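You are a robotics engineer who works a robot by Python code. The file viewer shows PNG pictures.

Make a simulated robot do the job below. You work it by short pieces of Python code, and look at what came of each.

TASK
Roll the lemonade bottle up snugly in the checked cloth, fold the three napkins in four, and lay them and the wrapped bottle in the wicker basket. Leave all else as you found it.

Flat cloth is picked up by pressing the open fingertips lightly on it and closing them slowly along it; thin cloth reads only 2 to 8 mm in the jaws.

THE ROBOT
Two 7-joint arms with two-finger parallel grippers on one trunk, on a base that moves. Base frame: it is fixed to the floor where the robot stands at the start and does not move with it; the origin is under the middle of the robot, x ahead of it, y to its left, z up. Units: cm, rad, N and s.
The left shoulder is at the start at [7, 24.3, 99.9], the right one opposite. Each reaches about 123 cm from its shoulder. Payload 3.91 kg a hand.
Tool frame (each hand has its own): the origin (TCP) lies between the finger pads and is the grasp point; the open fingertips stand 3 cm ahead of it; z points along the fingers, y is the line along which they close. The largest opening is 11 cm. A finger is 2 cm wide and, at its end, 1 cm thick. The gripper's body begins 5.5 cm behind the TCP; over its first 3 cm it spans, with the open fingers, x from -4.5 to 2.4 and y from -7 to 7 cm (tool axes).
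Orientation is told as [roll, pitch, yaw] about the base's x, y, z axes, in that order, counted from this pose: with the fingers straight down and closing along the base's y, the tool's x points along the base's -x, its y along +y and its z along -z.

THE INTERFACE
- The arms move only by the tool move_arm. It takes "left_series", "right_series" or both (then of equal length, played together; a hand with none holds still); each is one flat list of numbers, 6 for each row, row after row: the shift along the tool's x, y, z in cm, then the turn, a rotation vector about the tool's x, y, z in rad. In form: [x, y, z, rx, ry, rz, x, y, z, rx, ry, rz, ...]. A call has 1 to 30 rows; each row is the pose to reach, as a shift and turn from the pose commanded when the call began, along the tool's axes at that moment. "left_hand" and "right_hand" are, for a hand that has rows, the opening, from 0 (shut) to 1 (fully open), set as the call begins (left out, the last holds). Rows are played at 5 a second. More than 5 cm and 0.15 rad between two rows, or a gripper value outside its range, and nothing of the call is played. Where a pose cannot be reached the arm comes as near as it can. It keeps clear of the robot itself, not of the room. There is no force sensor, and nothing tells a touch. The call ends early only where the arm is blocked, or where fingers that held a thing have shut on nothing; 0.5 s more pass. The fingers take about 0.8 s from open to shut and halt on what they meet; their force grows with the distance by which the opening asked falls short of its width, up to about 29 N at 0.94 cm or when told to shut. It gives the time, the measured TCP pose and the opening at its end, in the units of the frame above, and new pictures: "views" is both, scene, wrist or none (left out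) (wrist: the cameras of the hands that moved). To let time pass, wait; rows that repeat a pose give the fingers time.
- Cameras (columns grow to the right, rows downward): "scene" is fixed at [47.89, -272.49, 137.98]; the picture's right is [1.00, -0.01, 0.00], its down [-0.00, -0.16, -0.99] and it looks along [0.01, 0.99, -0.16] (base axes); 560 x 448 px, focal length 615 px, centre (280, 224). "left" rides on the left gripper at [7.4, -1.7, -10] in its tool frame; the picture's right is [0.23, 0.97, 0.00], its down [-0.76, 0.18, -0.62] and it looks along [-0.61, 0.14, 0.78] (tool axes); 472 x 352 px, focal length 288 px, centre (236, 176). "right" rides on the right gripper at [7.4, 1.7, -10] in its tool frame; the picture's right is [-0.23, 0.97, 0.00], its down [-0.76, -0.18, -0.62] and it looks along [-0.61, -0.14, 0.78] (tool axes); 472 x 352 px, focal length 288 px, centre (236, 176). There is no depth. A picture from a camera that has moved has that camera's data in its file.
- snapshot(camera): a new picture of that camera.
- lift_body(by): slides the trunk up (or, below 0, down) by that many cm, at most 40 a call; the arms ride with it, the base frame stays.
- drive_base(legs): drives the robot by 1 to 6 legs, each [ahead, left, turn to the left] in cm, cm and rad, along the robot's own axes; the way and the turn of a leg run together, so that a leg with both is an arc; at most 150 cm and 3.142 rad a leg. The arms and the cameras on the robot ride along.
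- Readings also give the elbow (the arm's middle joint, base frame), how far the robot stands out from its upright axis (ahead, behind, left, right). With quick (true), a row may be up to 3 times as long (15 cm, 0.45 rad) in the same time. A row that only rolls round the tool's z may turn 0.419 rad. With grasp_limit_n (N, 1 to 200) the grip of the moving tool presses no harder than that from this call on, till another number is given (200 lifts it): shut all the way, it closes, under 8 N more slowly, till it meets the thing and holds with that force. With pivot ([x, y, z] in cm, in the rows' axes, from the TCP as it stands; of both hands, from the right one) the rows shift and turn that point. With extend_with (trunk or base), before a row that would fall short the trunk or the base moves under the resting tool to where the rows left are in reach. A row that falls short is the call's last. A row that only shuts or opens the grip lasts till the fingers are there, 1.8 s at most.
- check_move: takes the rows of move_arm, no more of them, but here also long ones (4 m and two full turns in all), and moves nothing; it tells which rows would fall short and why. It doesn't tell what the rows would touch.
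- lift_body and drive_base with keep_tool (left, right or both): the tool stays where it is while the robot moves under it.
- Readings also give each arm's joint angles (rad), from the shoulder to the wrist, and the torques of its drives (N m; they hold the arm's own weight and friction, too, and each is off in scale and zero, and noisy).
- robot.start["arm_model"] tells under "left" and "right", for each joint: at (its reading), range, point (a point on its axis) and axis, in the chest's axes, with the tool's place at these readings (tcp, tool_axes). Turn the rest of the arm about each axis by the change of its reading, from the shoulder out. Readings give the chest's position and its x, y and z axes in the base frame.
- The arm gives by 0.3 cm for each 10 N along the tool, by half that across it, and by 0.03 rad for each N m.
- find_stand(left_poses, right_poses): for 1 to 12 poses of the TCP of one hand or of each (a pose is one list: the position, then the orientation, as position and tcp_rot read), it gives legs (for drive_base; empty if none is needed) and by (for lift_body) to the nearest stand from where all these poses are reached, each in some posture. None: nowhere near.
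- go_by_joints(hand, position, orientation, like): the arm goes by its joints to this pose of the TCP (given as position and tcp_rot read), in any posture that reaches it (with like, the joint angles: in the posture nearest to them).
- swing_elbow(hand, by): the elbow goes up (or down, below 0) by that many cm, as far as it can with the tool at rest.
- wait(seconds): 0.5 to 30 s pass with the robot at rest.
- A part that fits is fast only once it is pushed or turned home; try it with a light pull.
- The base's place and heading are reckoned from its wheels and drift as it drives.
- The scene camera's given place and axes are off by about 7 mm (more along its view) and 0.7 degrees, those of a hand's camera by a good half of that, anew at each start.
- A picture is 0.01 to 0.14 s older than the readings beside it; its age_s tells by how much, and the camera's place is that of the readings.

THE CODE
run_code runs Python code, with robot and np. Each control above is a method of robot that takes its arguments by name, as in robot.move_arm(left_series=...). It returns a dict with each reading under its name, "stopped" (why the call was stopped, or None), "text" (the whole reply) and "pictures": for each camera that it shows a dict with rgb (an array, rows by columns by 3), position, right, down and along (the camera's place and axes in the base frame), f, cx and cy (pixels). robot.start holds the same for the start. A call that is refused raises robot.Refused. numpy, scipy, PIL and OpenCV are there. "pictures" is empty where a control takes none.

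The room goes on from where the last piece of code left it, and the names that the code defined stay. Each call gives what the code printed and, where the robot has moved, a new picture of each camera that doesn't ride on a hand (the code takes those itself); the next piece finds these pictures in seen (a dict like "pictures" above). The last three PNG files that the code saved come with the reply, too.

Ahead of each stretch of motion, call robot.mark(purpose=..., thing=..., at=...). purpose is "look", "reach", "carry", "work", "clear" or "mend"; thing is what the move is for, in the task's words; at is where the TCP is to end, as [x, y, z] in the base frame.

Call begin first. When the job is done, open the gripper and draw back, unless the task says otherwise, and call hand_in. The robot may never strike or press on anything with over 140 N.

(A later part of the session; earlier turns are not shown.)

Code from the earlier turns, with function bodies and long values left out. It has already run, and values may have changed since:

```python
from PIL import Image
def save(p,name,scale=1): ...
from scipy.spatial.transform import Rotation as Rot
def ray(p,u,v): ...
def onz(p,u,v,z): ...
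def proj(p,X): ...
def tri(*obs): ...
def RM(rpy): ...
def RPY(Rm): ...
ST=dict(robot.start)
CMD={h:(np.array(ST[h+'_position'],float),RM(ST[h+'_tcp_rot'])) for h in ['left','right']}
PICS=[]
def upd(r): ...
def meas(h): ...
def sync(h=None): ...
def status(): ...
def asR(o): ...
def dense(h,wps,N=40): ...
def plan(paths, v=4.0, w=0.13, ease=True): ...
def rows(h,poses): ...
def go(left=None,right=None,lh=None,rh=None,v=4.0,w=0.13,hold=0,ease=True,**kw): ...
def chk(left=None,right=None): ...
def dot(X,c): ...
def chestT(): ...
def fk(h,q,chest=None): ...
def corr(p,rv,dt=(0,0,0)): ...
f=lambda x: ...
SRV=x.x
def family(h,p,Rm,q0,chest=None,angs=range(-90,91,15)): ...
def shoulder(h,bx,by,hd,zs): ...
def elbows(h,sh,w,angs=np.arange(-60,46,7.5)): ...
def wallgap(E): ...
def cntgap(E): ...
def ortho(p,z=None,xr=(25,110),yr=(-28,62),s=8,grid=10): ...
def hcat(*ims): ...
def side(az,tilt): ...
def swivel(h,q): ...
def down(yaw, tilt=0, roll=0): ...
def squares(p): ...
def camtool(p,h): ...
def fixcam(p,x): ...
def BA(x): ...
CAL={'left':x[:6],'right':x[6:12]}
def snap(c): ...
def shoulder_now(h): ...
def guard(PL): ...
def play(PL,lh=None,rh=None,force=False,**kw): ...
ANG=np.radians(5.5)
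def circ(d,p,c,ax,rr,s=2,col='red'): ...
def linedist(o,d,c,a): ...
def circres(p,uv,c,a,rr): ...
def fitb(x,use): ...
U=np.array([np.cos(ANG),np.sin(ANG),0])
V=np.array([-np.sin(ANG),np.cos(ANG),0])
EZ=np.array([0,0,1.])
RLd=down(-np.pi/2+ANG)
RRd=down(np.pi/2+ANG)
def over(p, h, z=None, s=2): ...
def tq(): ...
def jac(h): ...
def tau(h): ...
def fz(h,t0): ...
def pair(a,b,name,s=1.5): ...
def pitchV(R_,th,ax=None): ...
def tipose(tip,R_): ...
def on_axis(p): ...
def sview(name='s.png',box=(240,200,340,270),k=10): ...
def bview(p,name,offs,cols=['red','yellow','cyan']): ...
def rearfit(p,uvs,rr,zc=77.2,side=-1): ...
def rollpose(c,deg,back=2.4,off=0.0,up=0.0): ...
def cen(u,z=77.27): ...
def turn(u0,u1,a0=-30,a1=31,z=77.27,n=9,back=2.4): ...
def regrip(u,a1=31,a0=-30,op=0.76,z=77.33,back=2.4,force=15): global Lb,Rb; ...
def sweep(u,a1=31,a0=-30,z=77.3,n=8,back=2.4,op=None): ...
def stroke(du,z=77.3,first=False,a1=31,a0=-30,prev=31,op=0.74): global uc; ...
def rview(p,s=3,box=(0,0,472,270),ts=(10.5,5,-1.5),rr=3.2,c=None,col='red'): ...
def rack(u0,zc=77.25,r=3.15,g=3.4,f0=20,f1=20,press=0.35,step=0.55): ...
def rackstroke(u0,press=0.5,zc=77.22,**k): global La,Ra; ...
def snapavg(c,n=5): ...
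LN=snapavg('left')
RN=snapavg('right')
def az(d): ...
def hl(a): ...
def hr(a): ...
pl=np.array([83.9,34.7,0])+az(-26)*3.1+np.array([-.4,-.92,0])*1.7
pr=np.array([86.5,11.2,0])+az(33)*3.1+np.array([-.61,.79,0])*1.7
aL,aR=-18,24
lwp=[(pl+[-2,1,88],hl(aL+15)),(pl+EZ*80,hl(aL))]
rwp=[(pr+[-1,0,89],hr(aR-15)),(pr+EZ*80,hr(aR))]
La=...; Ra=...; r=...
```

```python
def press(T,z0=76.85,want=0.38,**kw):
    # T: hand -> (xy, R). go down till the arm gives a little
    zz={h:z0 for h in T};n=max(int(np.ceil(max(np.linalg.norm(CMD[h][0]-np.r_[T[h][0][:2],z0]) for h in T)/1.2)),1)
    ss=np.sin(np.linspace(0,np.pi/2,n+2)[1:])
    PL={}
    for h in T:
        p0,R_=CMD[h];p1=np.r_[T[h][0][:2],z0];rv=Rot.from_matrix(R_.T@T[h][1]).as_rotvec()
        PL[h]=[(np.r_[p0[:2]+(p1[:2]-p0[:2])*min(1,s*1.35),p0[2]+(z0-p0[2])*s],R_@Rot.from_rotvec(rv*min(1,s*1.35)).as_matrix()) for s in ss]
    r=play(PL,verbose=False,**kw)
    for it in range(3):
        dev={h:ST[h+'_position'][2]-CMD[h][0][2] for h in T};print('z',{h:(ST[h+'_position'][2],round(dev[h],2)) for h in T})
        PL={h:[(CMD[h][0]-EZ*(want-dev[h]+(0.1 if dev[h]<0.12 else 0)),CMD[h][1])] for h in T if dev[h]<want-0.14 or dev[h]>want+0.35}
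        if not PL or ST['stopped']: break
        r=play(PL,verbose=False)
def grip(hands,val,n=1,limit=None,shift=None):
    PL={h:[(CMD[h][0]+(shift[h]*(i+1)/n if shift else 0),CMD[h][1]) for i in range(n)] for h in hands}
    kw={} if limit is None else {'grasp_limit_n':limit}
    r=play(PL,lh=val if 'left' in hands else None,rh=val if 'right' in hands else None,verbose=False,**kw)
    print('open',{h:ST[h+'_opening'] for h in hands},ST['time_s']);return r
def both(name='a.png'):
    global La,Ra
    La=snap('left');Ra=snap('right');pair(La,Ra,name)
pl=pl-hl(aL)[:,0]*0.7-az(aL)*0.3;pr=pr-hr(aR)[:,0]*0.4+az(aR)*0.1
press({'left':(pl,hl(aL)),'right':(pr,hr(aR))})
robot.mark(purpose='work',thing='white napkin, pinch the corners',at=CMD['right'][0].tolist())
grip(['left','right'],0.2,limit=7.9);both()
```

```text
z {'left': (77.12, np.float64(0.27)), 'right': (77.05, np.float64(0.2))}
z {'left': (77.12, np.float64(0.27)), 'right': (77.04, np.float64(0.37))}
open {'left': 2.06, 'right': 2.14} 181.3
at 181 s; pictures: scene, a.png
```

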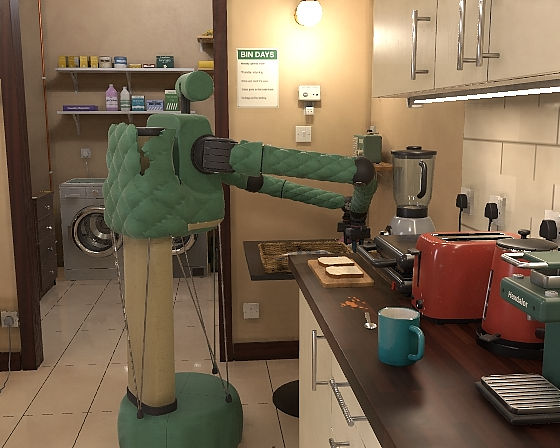

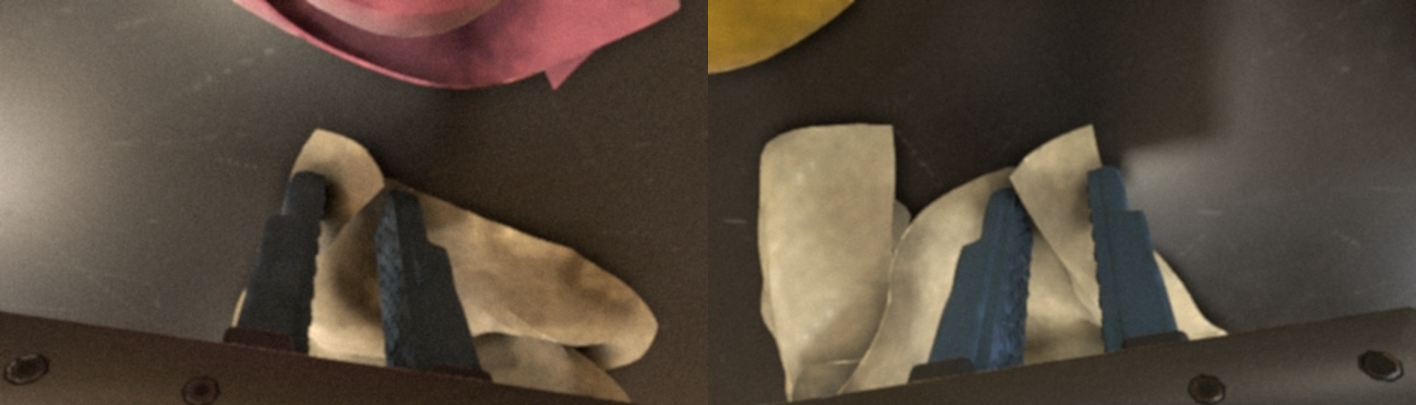

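```python
grip(['left','right'],0,n=4,limit=20);both('a.png')
A0=np.degrees(ANG);W0=np.array([62.,29.5,0])
def two(u,h,sp,c=None,tilt=0):
    c=W0 if c is None else c;t=c+U*u+EZ*(74.1+h)
    return tipose(t+V*sp/2,pitchV(RLd,np.radians(tilt))),tipose(t-V*sp/2,pitchV(RRd,np.radians(tilt)))
l0,r0=CMD['left'][0],CMD['right'][0]
lf,rf=two(4,25,22.0)
lwp=[(l0+[-1,0.3,5],hl(aL+4)),(l0+[-7,3,16],hl(-3)),lf];rwp=[(r0+[-1,0,5],hr(aR-4)),(r0+[-7,1,16],hr(12)),rf]
print(guard(plan({'left':lwp,'right':rwp})))
if min(ST['left_opening'],ST['right_opening'])>0.08 and max(ST['left_opening'],ST['right_opening'])<0.9:
    robot.mark(purpose='carry',thing='white napkin',at=rf[0].tolist())
    r=go(left=lwp,right=rwp,v=3.2)
    both('b.png');sview(box=(250,170,370,280),k=8)
```

```text
open {'left': 0.21, 'right': 0.21} 183.2
{'left': (3.3, 94.0), 'right': (11.1, 82.5)}
left [64.87, 40.76, 102.14] [0.004, -0.002, -1.473] open 0.21 elbow [15.6, 53.3, 119.4] q [1.43, 0.69, -1.43, 1.68, 1.46, -1.62, -1.13]
right [66.94, 18.95, 102.08] [0.0, 0.002, 1.669] open 0.21 elbow [81.5, -28.3, 132.1] q [1.74, 0.54, -1.84, 1.9, 1.64, -1.36, 0.3]
t 187.0 stopped None chest [9.4, -20.87, 124.89] base [8.23, -21.75, 0.647] out [89.0, 27.0, 64.0, 58.0]
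guard {'left': (3.3, 94.3), 'right': (11.1, 82.8)}
at 189 s; pictures: scene, a.png, b.png, s.png
```

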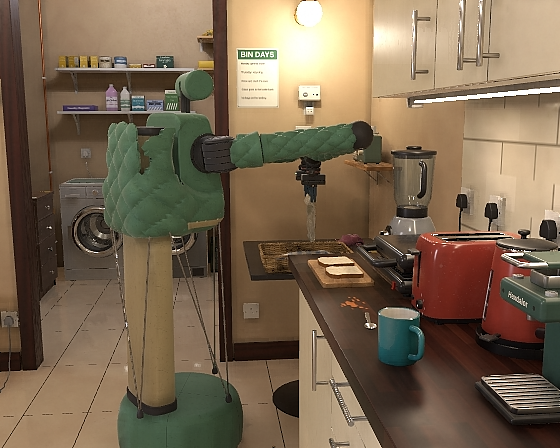

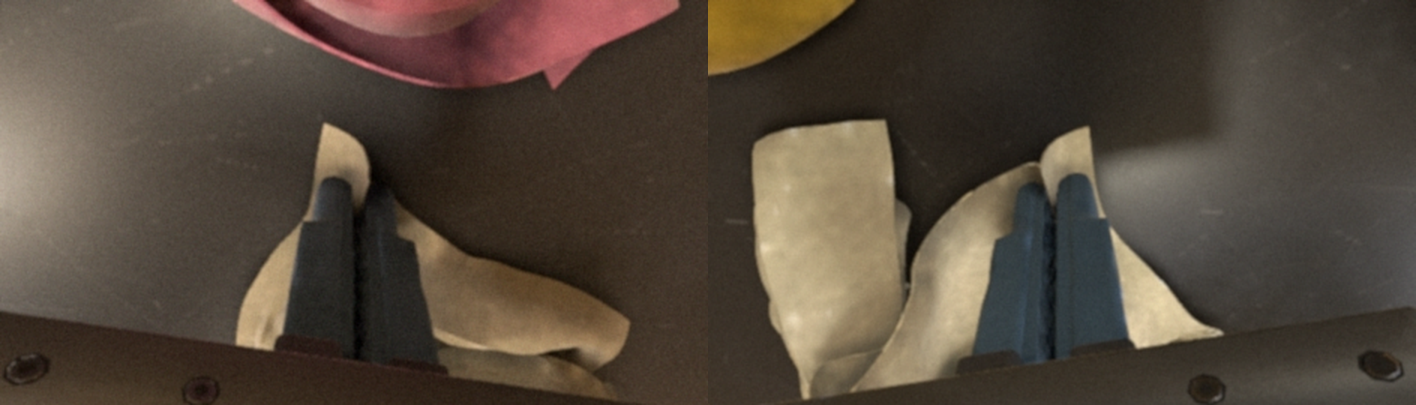

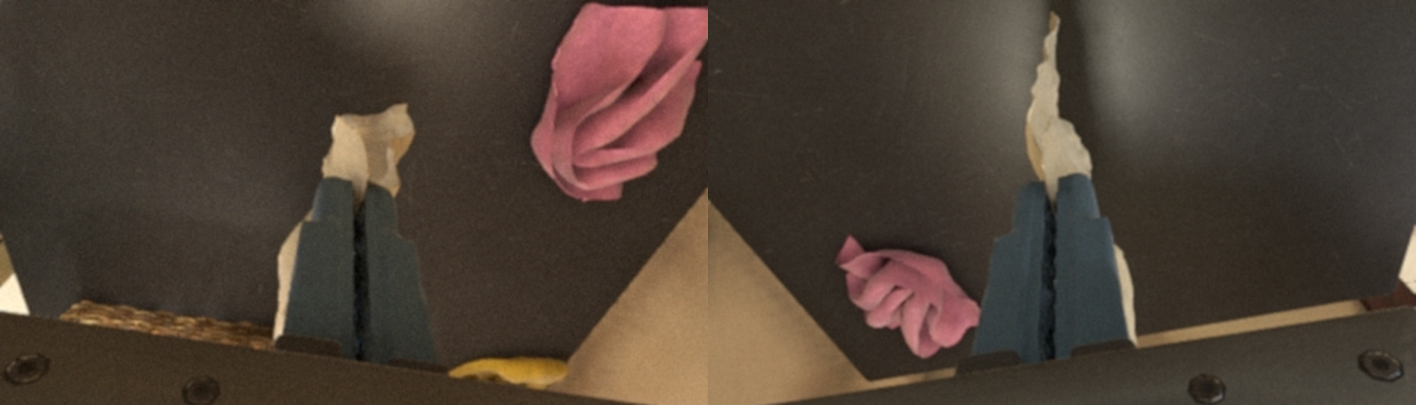

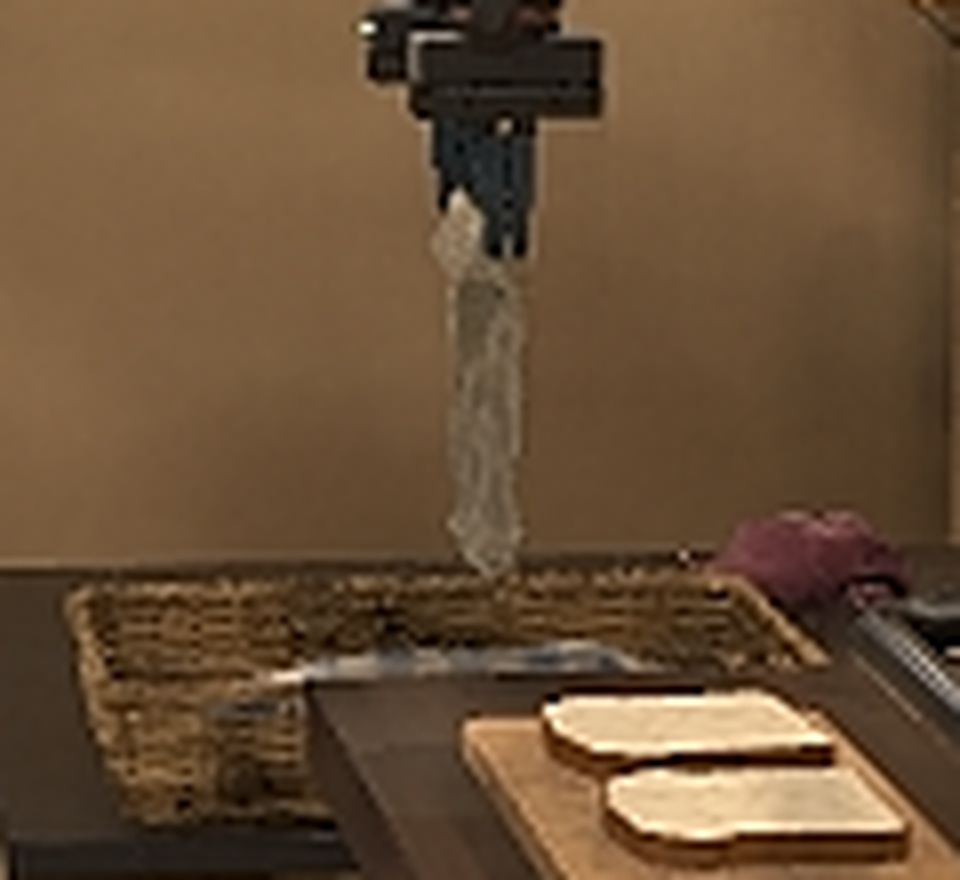

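```python
La=snapavg('left');Ra=snapavg('right');Sa=snapavg('scene',6)
z=lambda p,b,k:Image.fromarray(p['rgb']).crop(b).resize(((b[2]-b[0])*k,(b[3]-b[1])*k),Image.BICUBIC)
hcat(z(La,(170,0,300,230),4),z(Ra,(190,0,310,230),4),z(Sa,(295,185,325,250),14)).save('a.png')
print(ST['left_joint torques'],ST['right_joint torques'])
```

```text
[51.69, -2.87, 17.93, 5.17, 0.55, -0.24, 0.0] [44.75, -0.66, 19.24, -1.64, -0.11, -0.03, 0.22]
at 189 s; pictures: a.png
```

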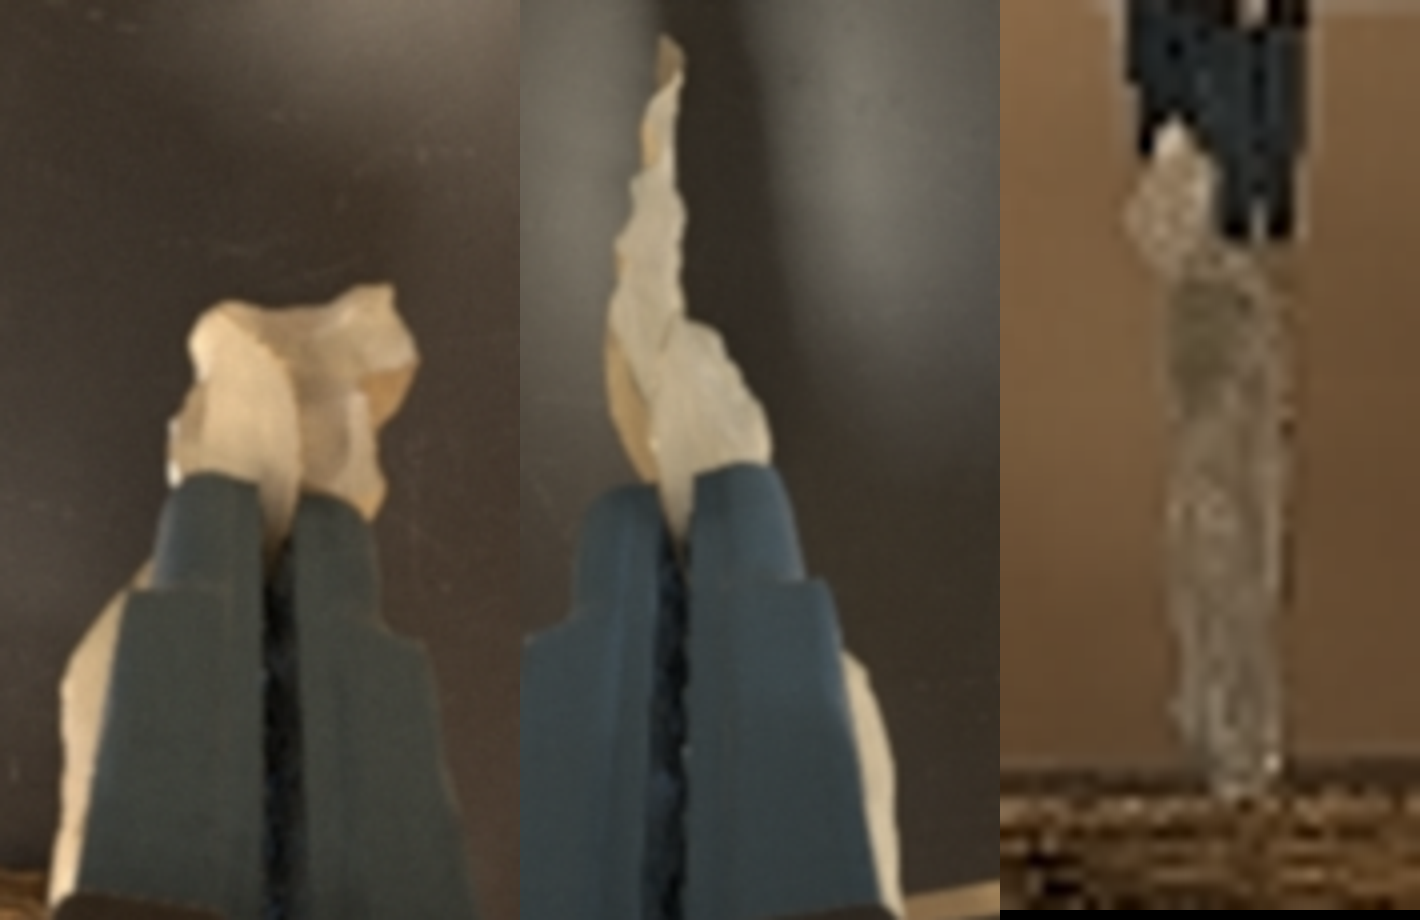

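```python
def twopath(seq,sp=22.0,c=None):
    ps=[two(s[0],s[1],s[2] if len(s)>2 else sp,c) for s in seq]
    return [p[0] for p in ps],[p[1] for p in ps]
robot.mark(purpose='work',thing='white napkin, first fold',at=two(11,7.6,22)[1][0].tolist())
lwp,rwp=twopath([(-2,24.5),(-4.6,23),(-4.3,21.3),(-1.6,19.2),(4.5,13.7),(11,7.8)])
r=go(left=lwp,right=rwp,v=1.7)
La=snapavg('left',3);Ra=snapavg('right',3);pair(La,Ra,'b.png')
hcat(ortho(La,xr=(52,80),yr=(12,47),s=20,grid=5),ortho(Ra,xr=(52,80),yr=(12,47),s=20,grid=5)).save('a.png')
```

```text
left [71.88, 41.5, 84.94] [-0.002, 0.0, -1.475] open 0.21 elbow [22.1, 49.3, 111.7] q [1.29, 0.53, -1.51, 1.42, 1.34, -1.45, -1.23]
right [73.95, 19.6, 84.81] [0.0, 0.002, 1.667] open 0.21 elbow [81.7, -26.8, 123.2] q [1.56, 0.52, -1.94, 1.7, 1.5, -1.2, 0.18]
t 194.4 stopped None chest [9.49, -20.88, 124.91] base [8.24, -21.75, 0.646] out [95.0, 27.0, 57.0, 57.0]
guard {'left': (1.5, 84.8), 'right': (16.0, 75.1)}
at 194 s; pictures: scene, b.png, a.png
```

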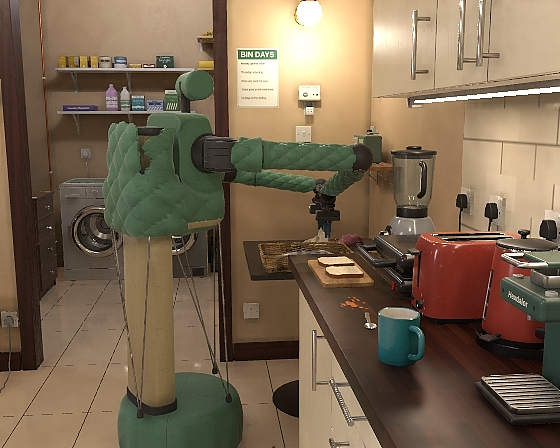

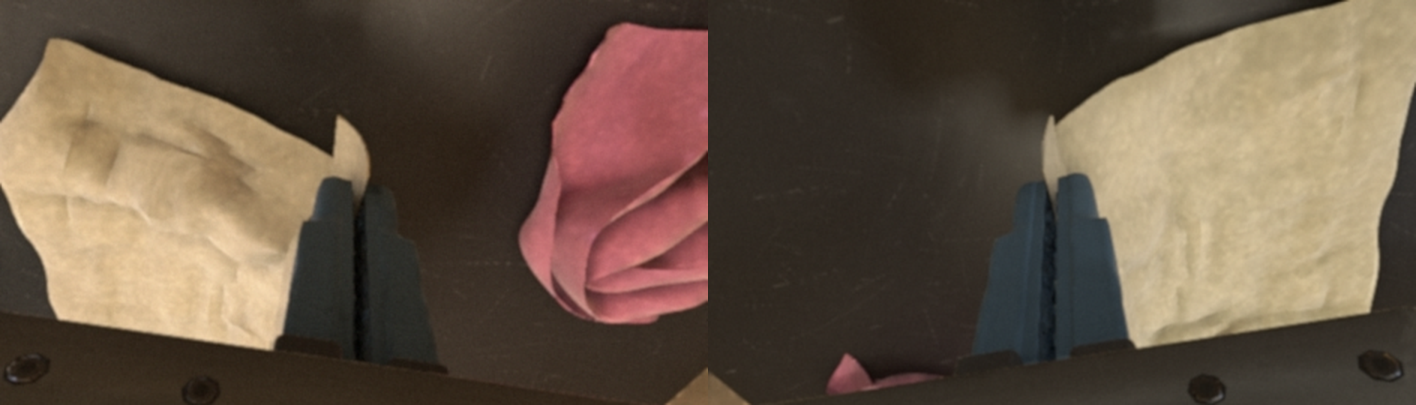

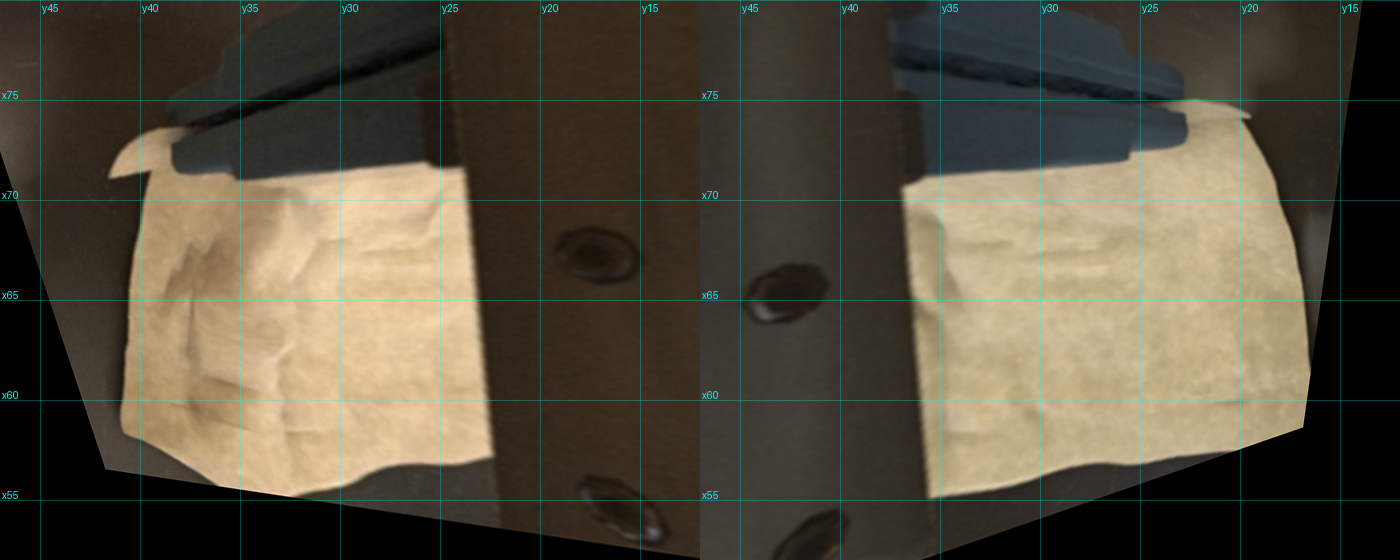

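```python
La=snapavg('left',8)
from PIL import ImageOps
im=z(La,(0,10,250,220),6);im=Image.fromarray((255*(np.asarray(im)/255.)**0.8).astype(np.uint8));im.save('a.png')
```

```text
at 194 s; pictures: a.png
```

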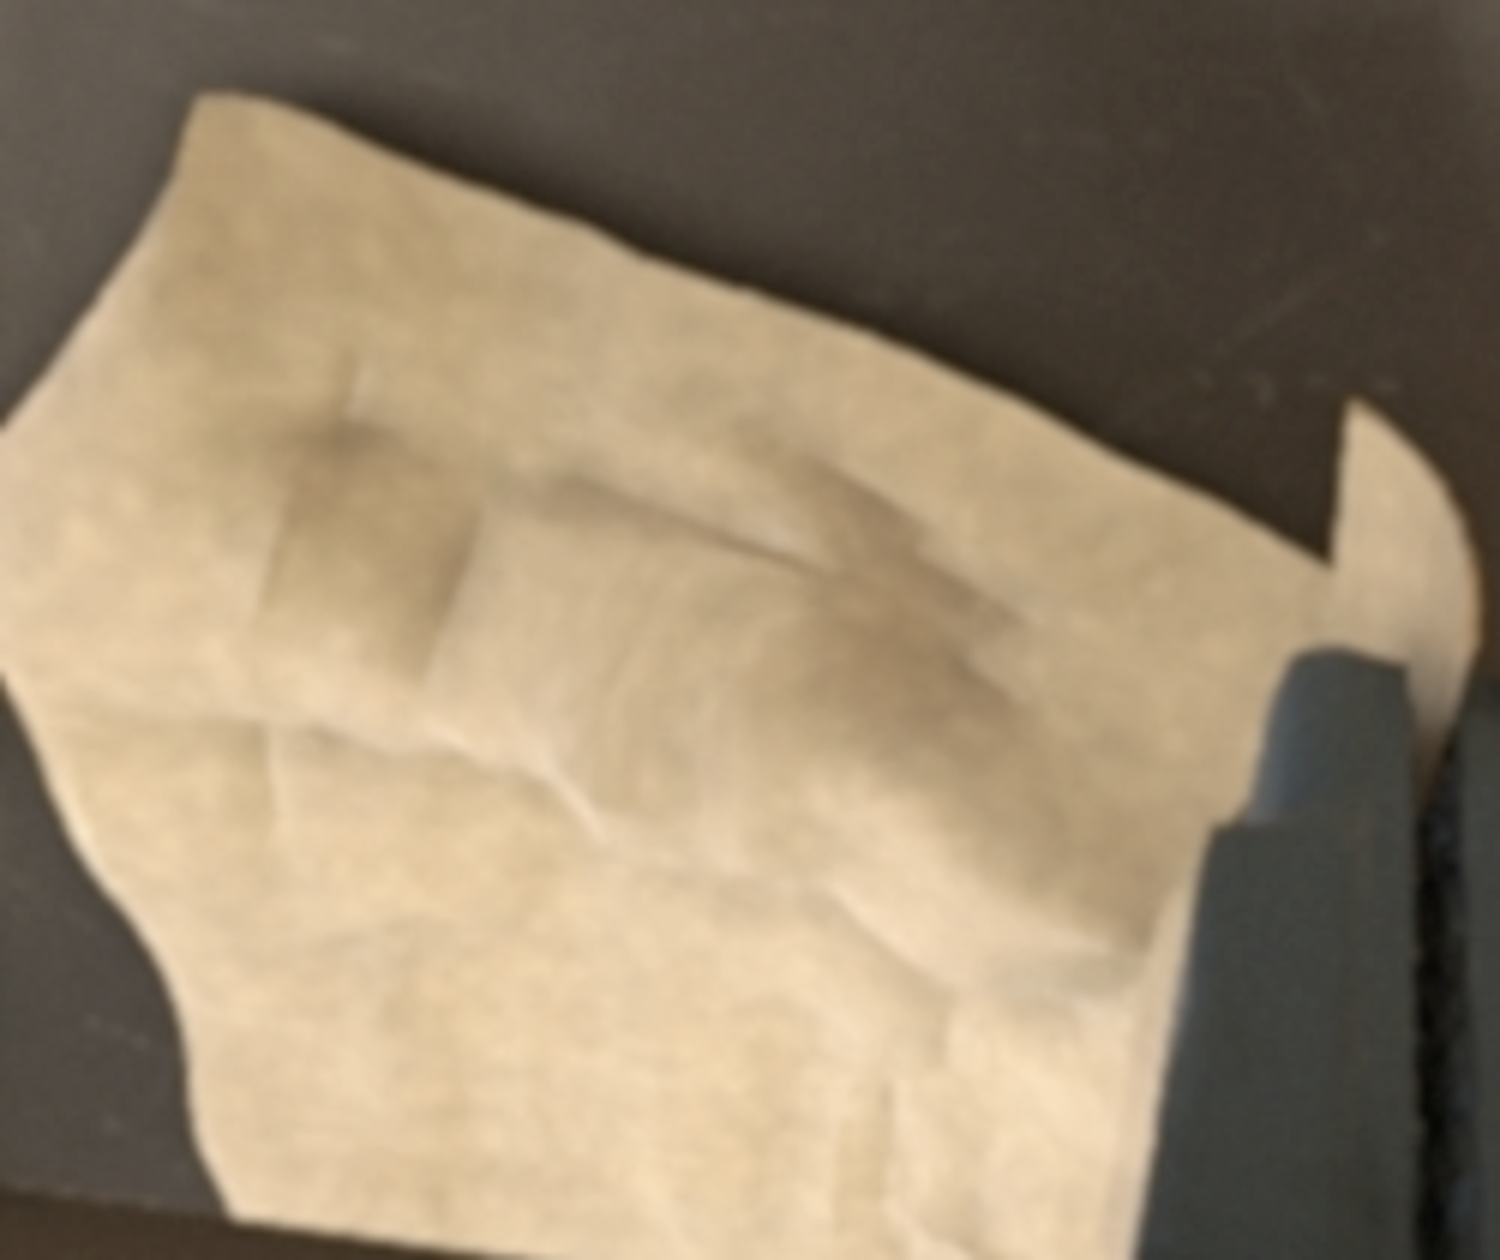

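```python
lwp,rwp=twopath([(8.5,7.1),(5.8,5.7)])
r=go(left=lwp,right=rwp,v=1.2)
La=snapavg('left',3);Ra=snapavg('right',3);pair(La,Ra,'b.png')
hcat(ortho(La,xr=(50,78),yr=(12,47),s=20,grid=5),ortho(Ra,xr=(50,78),yr=(12,47),s=20,grid=5)).save('a.png')
```

```text
left [66.71, 41.0, 82.78] [-0.002, 0.0, -1.475] open 0.21 elbow [17.6, 50.9, 110.6] q [1.25, 0.62, -1.52, 1.54, 1.31, -1.43, -1.18]
right [68.78, 19.04, 82.8] [0.0, 0.002, 1.667] open 0.21 elbow [81.5, -25.7, 122.2] q [1.54, 0.5, -1.97, 1.78, 1.45, -1.18, 0.29]
t 196.7 stopped None chest [9.41, -20.86, 124.86] base [8.24, -21.75, 0.646] out [90.0, 27.0, 61.0, 56.0]
guard {'left': (5.2, 84.3), 'right': (16.1, 74.7)}
at 197 s; pictures: scene, b.png, a.png
```

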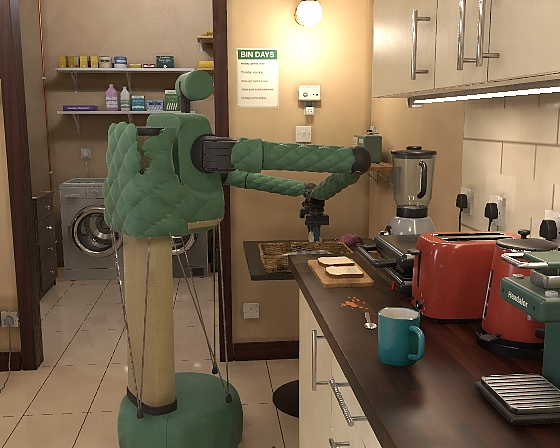

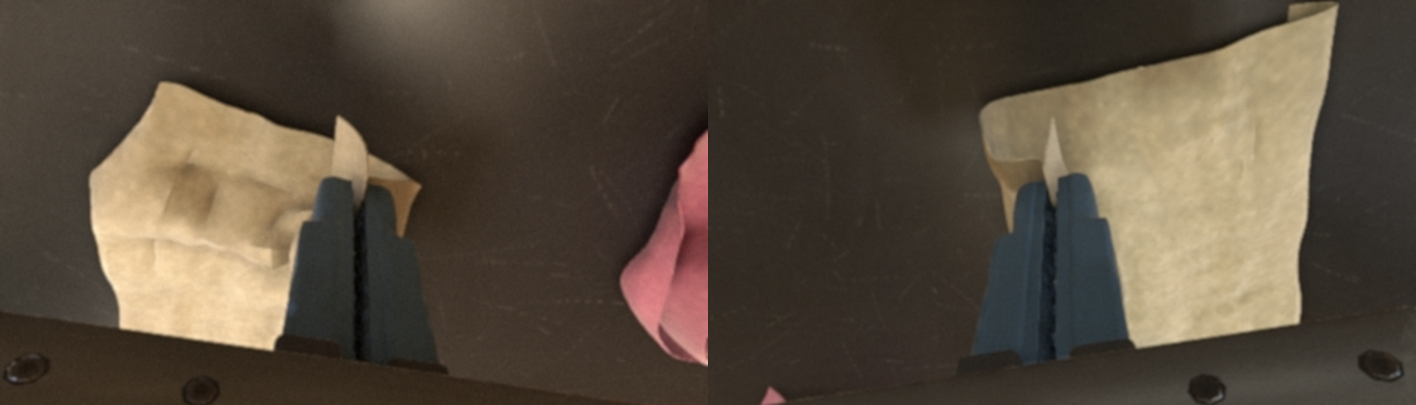

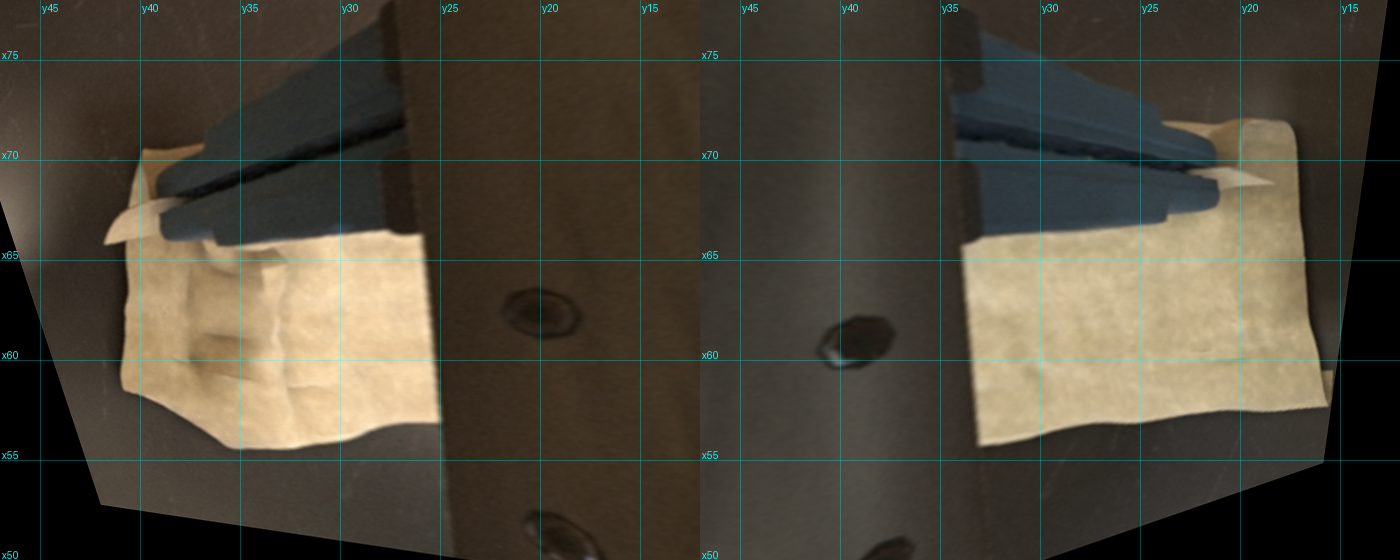

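```python
robot.mark(purpose='mend',thing='white napkin, edge tucked under',at=two(12,9,23.3)[1][0].tolist())
W0=np.array([62.,29.2,0])
lwp,rwp=twopath([(4,12,22.4),(0,22,23.0),(-2.5,27,23.3)])
r=go(left=lwp,right=rwp,v=2.4,hold=3)
both('b.png');sview(box=(250,170,370,280),k=8)
```

```text
left [58.37, 40.59, 104.04] [-0.002, -0.002, -1.475] open 0.21 elbow [9.9, 54.8, 120.0] q [1.43, 0.8, -1.41, 1.83, 1.49, -1.65, -1.09]
right [60.59, 17.4, 104.09] [0.0, 0.0, 1.667] open 0.21 elbow [81.1, -27.6, 133.9] q [1.78, 0.52, -1.82, 2.02, 1.66, -1.36, 0.44]
t 199.6 stopped None chest [9.33, -20.85, 124.89] base [8.24, -21.75, 0.646] out [84.0, 27.0, 69.0, 57.0]
guard {'left': (1.5, 80.1), 'right': (16.1, 71.7)}
at 202 s; pictures: scene, b.png, s.png
```

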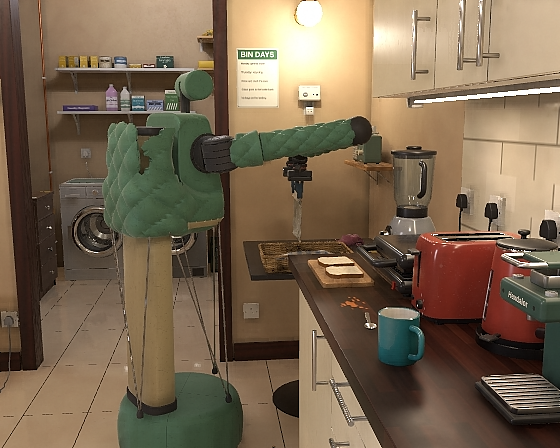

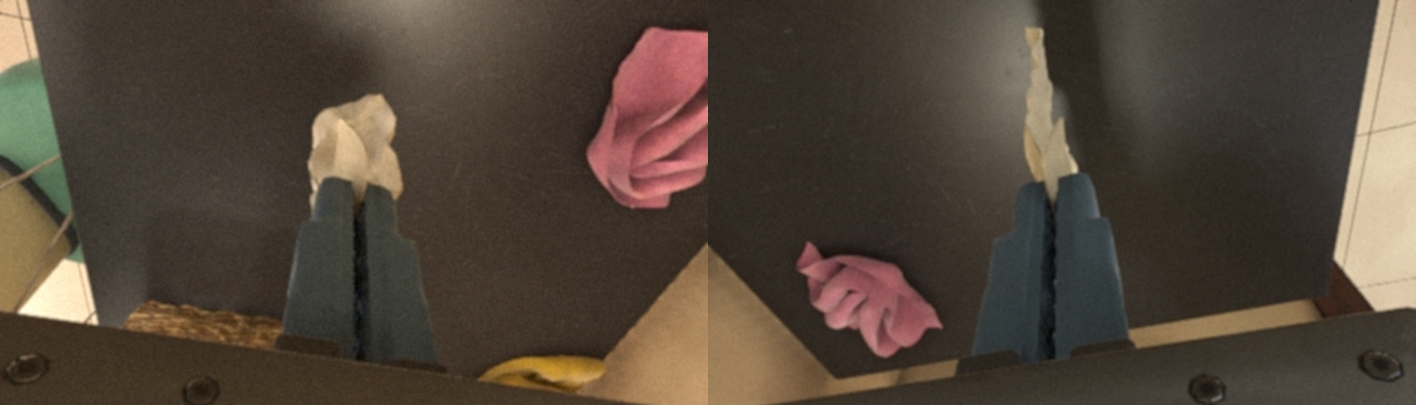

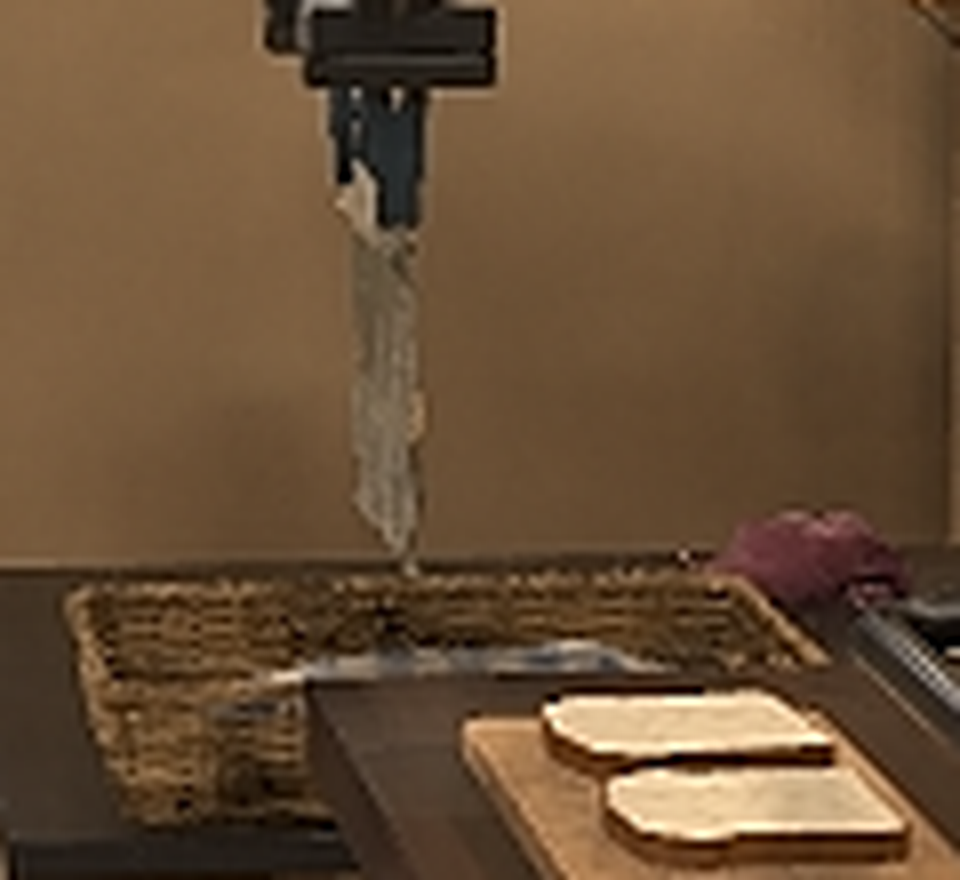

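```python
robot.mark(purpose='work',thing='white napkin, first fold',at=two(9.5,7.4,23.3)[1][0].tolist())
lwp,rwp=twopath([(-1.8,24.2),(0.6,21.4),(7,15.2),(13.5,9.0),(12.2,8.3),(9.3,7.3)],23.3)
r=go(left=lwp,right=rwp,v=1.6)
La=snapavg('left',3);Ra=snapavg('right',3);pair(La,Ra,'b.png')
hcat(ortho(La,xr=(53,81),yr=(12,47),s=20,grid=5),ortho(Ra,xr=(53,81),yr=(12,47),s=20,grid=5)).save('a.png')
```

```text
left [70.1, 41.69, 84.39] [-0.004, -0.002, -1.475] open 0.21 elbow [20.5, 50.0, 111.5] q [1.28, 0.56, -1.51, 1.46, 1.33, -1.44, -1.22]
right [72.34, 18.45, 84.37] [0.0, -0.002, 1.667] open 0.21 elbow [81.8, -27.6, 123.0] q [1.56, 0.53, -1.95, 1.75, 1.48, -1.19, 0.21]
t 206.3 stopped None chest [9.48, -20.88, 124.86] base [8.24, -21.75, 0.646] out [94.0, 27.0, 59.0, 58.0]
guard {'left': (1.5, 86.4), 'right': (14.8, 75.5)}
at 206 s; pictures: scene, b.png, a.png
```

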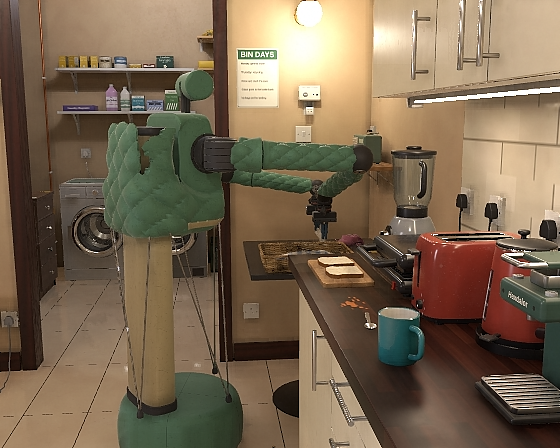

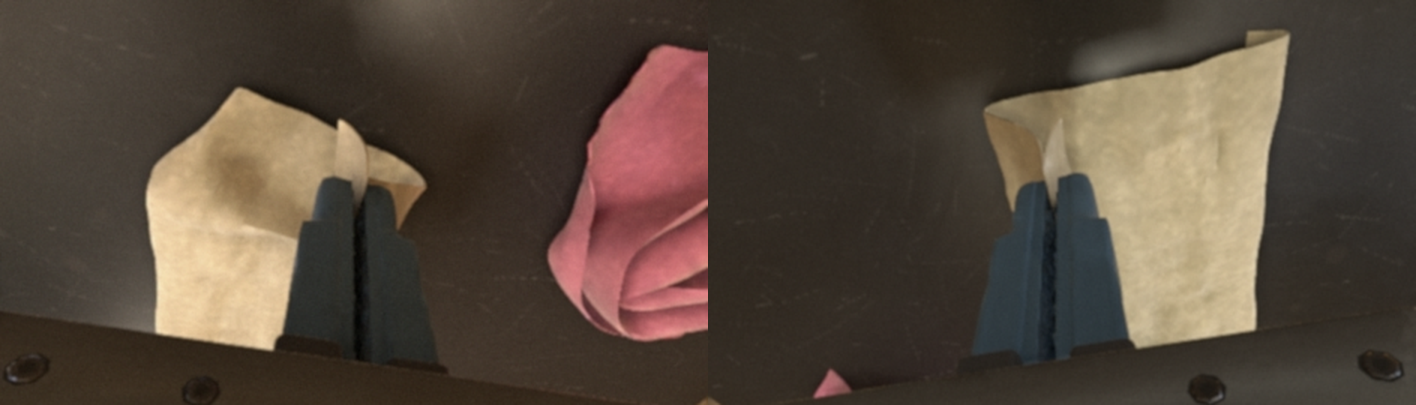

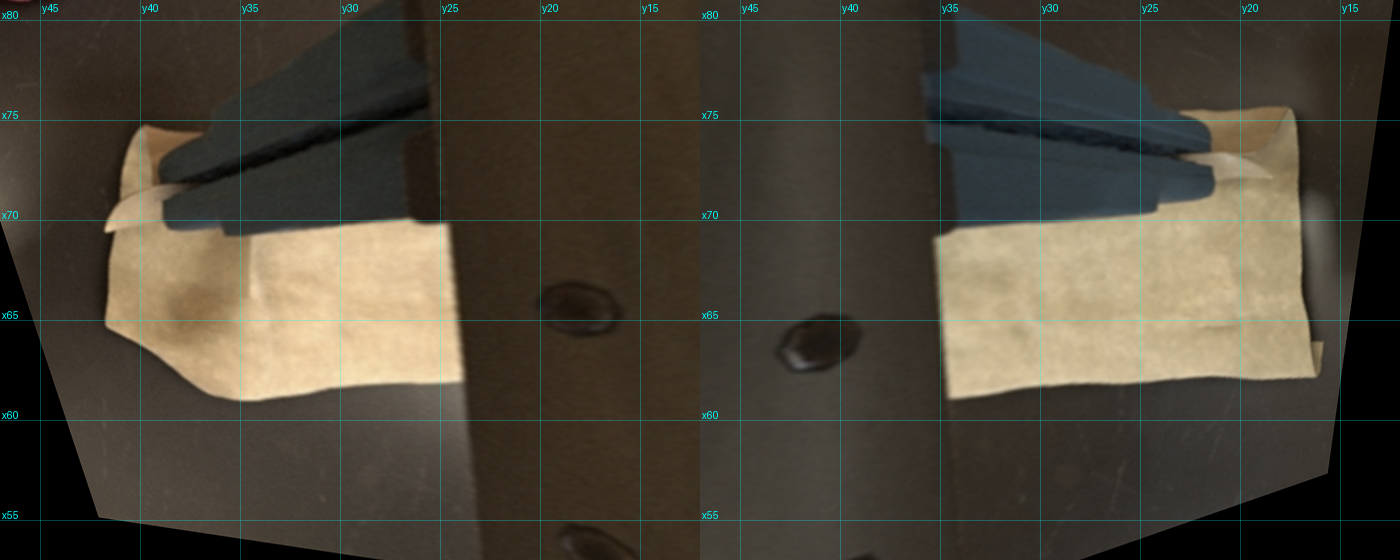

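```python
robot.mark(purpose='mend',thing='white napkin, creased edge',at=two(-7.5,1,23.3)[1][0].tolist())
lwp,rwp=twopath([(9,14),(11.5,22),(15,25.5),(14.6,23.5),(12,20.8),(3,11.6),(-4.5,4.0),(-7.5,1.6)],23.3)
g=guard(plan({'left':lwp,'right':rwp}));print(g)
r=go(left=lwp,right=rwp,v=2.0,force=g['left'][0]>0.3)
La=snapavg('left',3);Ra=snapavg('right',3);pair(La,Ra,'b.png')
hcat(ortho(La,xr=(50,82),yr=(12,47),s=20,grid=5),ortho(Ra,xr=(50,82),yr=(12,47),s=20,grid=5)).save('a.png')
```

```text
{'left': (1.8, 85.8), 'right': (14.5, 74.2)}
left [53.42, 40.09, 78.71] [-0.002, -0.002, -1.475] open 0.21 elbow [6.1, 53.5, 110.0] q [1.18, 0.83, -1.56, 1.8, 1.24, -1.36, -1.11]
right [55.65, 16.89, 78.69] [0.0, 0.0, 1.667] open 0.21 elbow [80.2, -21.9, 118.9] q [1.48, 0.42, -2.0, 1.94, 1.3, -1.17, 0.57]
t 212.4 stopped None chest [9.23, -20.83, 125.01] base [8.24, -21.75, 0.646] out [79.0, 27.0, 70.0, 52.0]
guard {'left': (1.8, 85.9), 'right': (14.5, 74.2)}
at 212 s; pictures: scene, b.png, a.png
```

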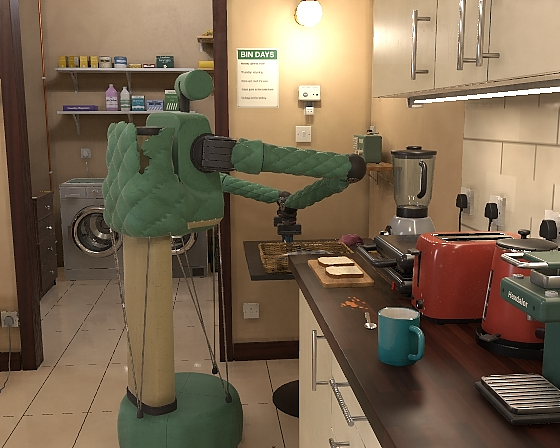

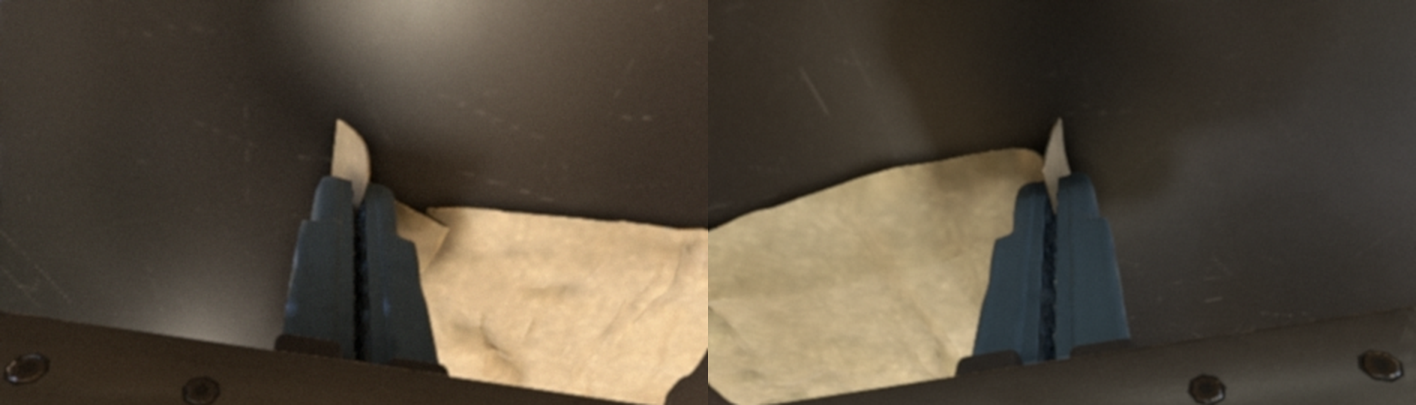

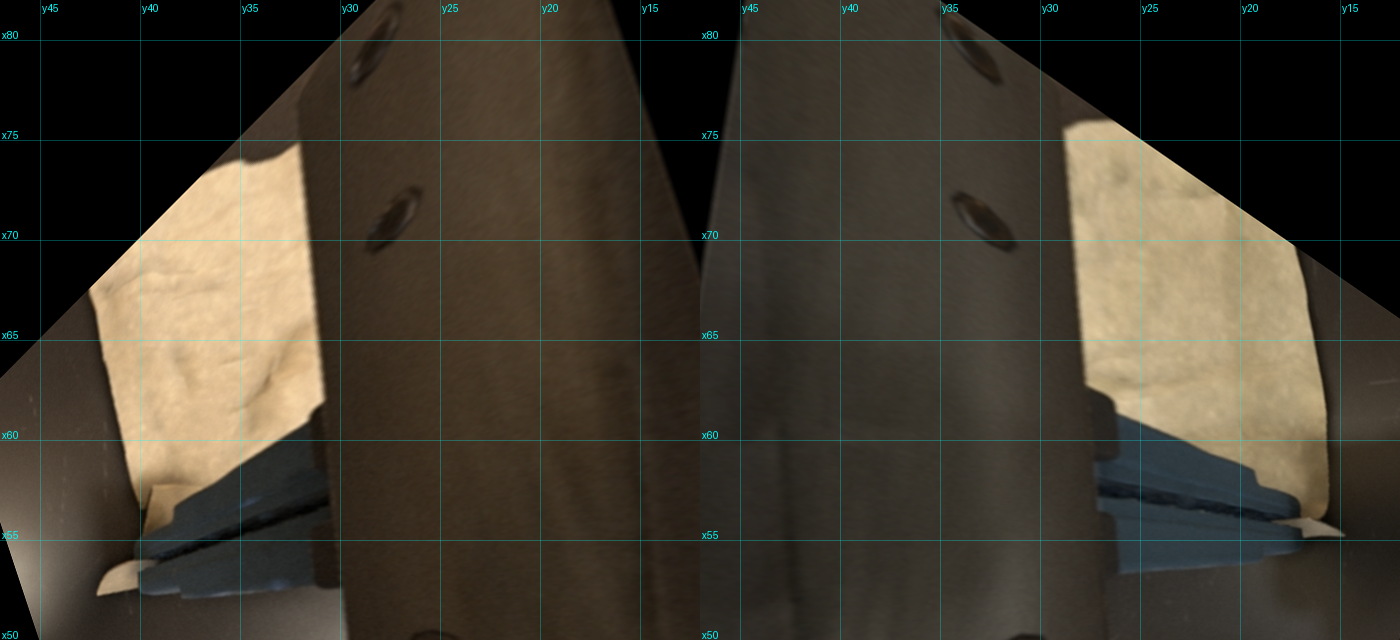

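```python
lt,rt=two(-8.3,0,23.3)
r=play({'left':[(np.r_[lt[0][:2],z_],RLd) for z_ in(77.7,77.0)],'right':[(np.r_[rt[0][:2],z_],RRd) for z_ in(77.7,76.95)]},verbose=False)
print(ST['left_position'],ST['right_position'])
t0=ST['time_s']
grip(['left','right'],0.22,n=3,limit=7.9,shift={'left':-U*1.6,'right':-U*1.2});both('a.png');print(t0)
grip(['left','right'],0.44,n=3,limit=7.9,shift={'left':-U*1.6,'right':-U*1.2});both('b.png')
```

```text
[52.55, 39.95, 77.15] [54.76, 16.85, 77.12]
open {'left': 2.42, 'right': 2.44} 214.3
213.3
open {'left': 4.79, 'right': 4.83} 215.2
at 215 s; pictures: scene, a.png, b.png
```

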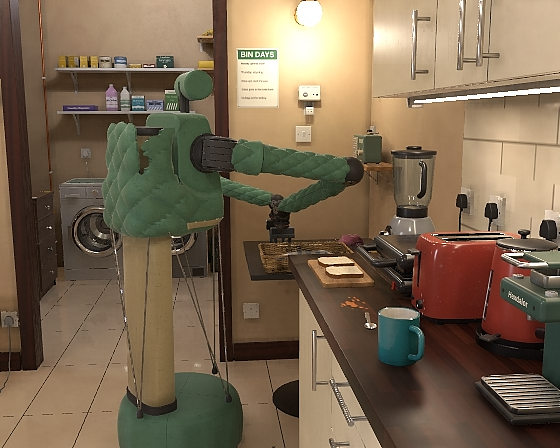

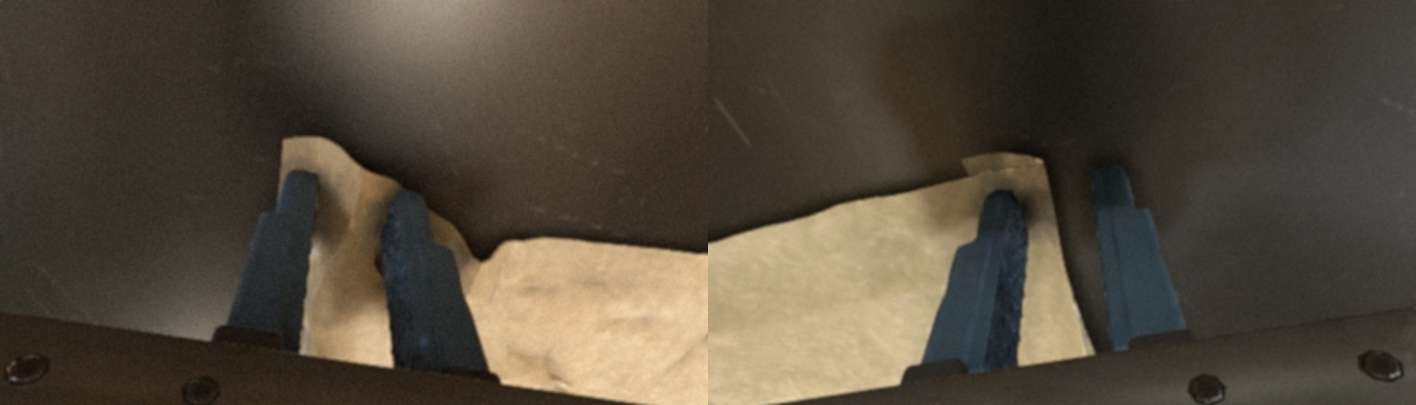

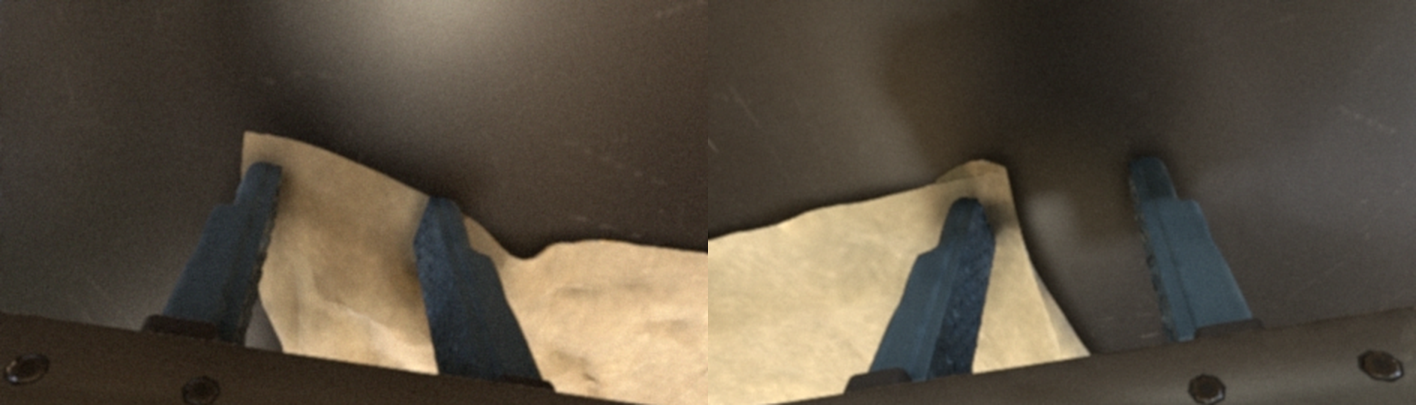

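```python
robot.mark(purpose='look',thing='white napkin',at=two(1,19,24)[1][0].tolist())
l0,r0=CMD['left'][0],CMD['right'][0];lf,rf=two(1,19,24)
r=go(left=[(l0+EZ*4,RLd),lf],right=[(r0+EZ*4,RRd),rf],lh=0.5,rh=0.5)
La=snapavg('left',4);Ra=snapavg('right',4);pair(La,Ra,'b.png')
hcat(ortho(La,xr=(44,80),yr=(10,46),s=20,grid=5),ortho(Ra,xr=(44,80),yr=(10,46),s=20,grid=5)).save('a.png')
```

```text
left [61.8, 41.3, 96.13] [0.002, -0.002, -1.478] open 5.48 elbow [12.6, 53.8, 117.0] q [1.37, 0.74, -1.47, 1.73, 1.41, -1.56, -1.14]
right [64.09, 17.34, 96.08] [0.002, -0.002, 1.669] open 5.54 elbow [81.8, -28.1, 129.1] q [1.68, 0.54, -1.88, 1.96, 1.55, -1.3, 0.38]
t 217.1 stopped None chest [9.33, -20.85, 124.87] base [8.23, -21.75, 0.646] out [87.0, 27.0, 67.0, 58.0]
guard {'left': (1.6, 74.3), 'right': (15.7, 65.4)}
at 217 s; pictures: scene, b.png, a.png
```

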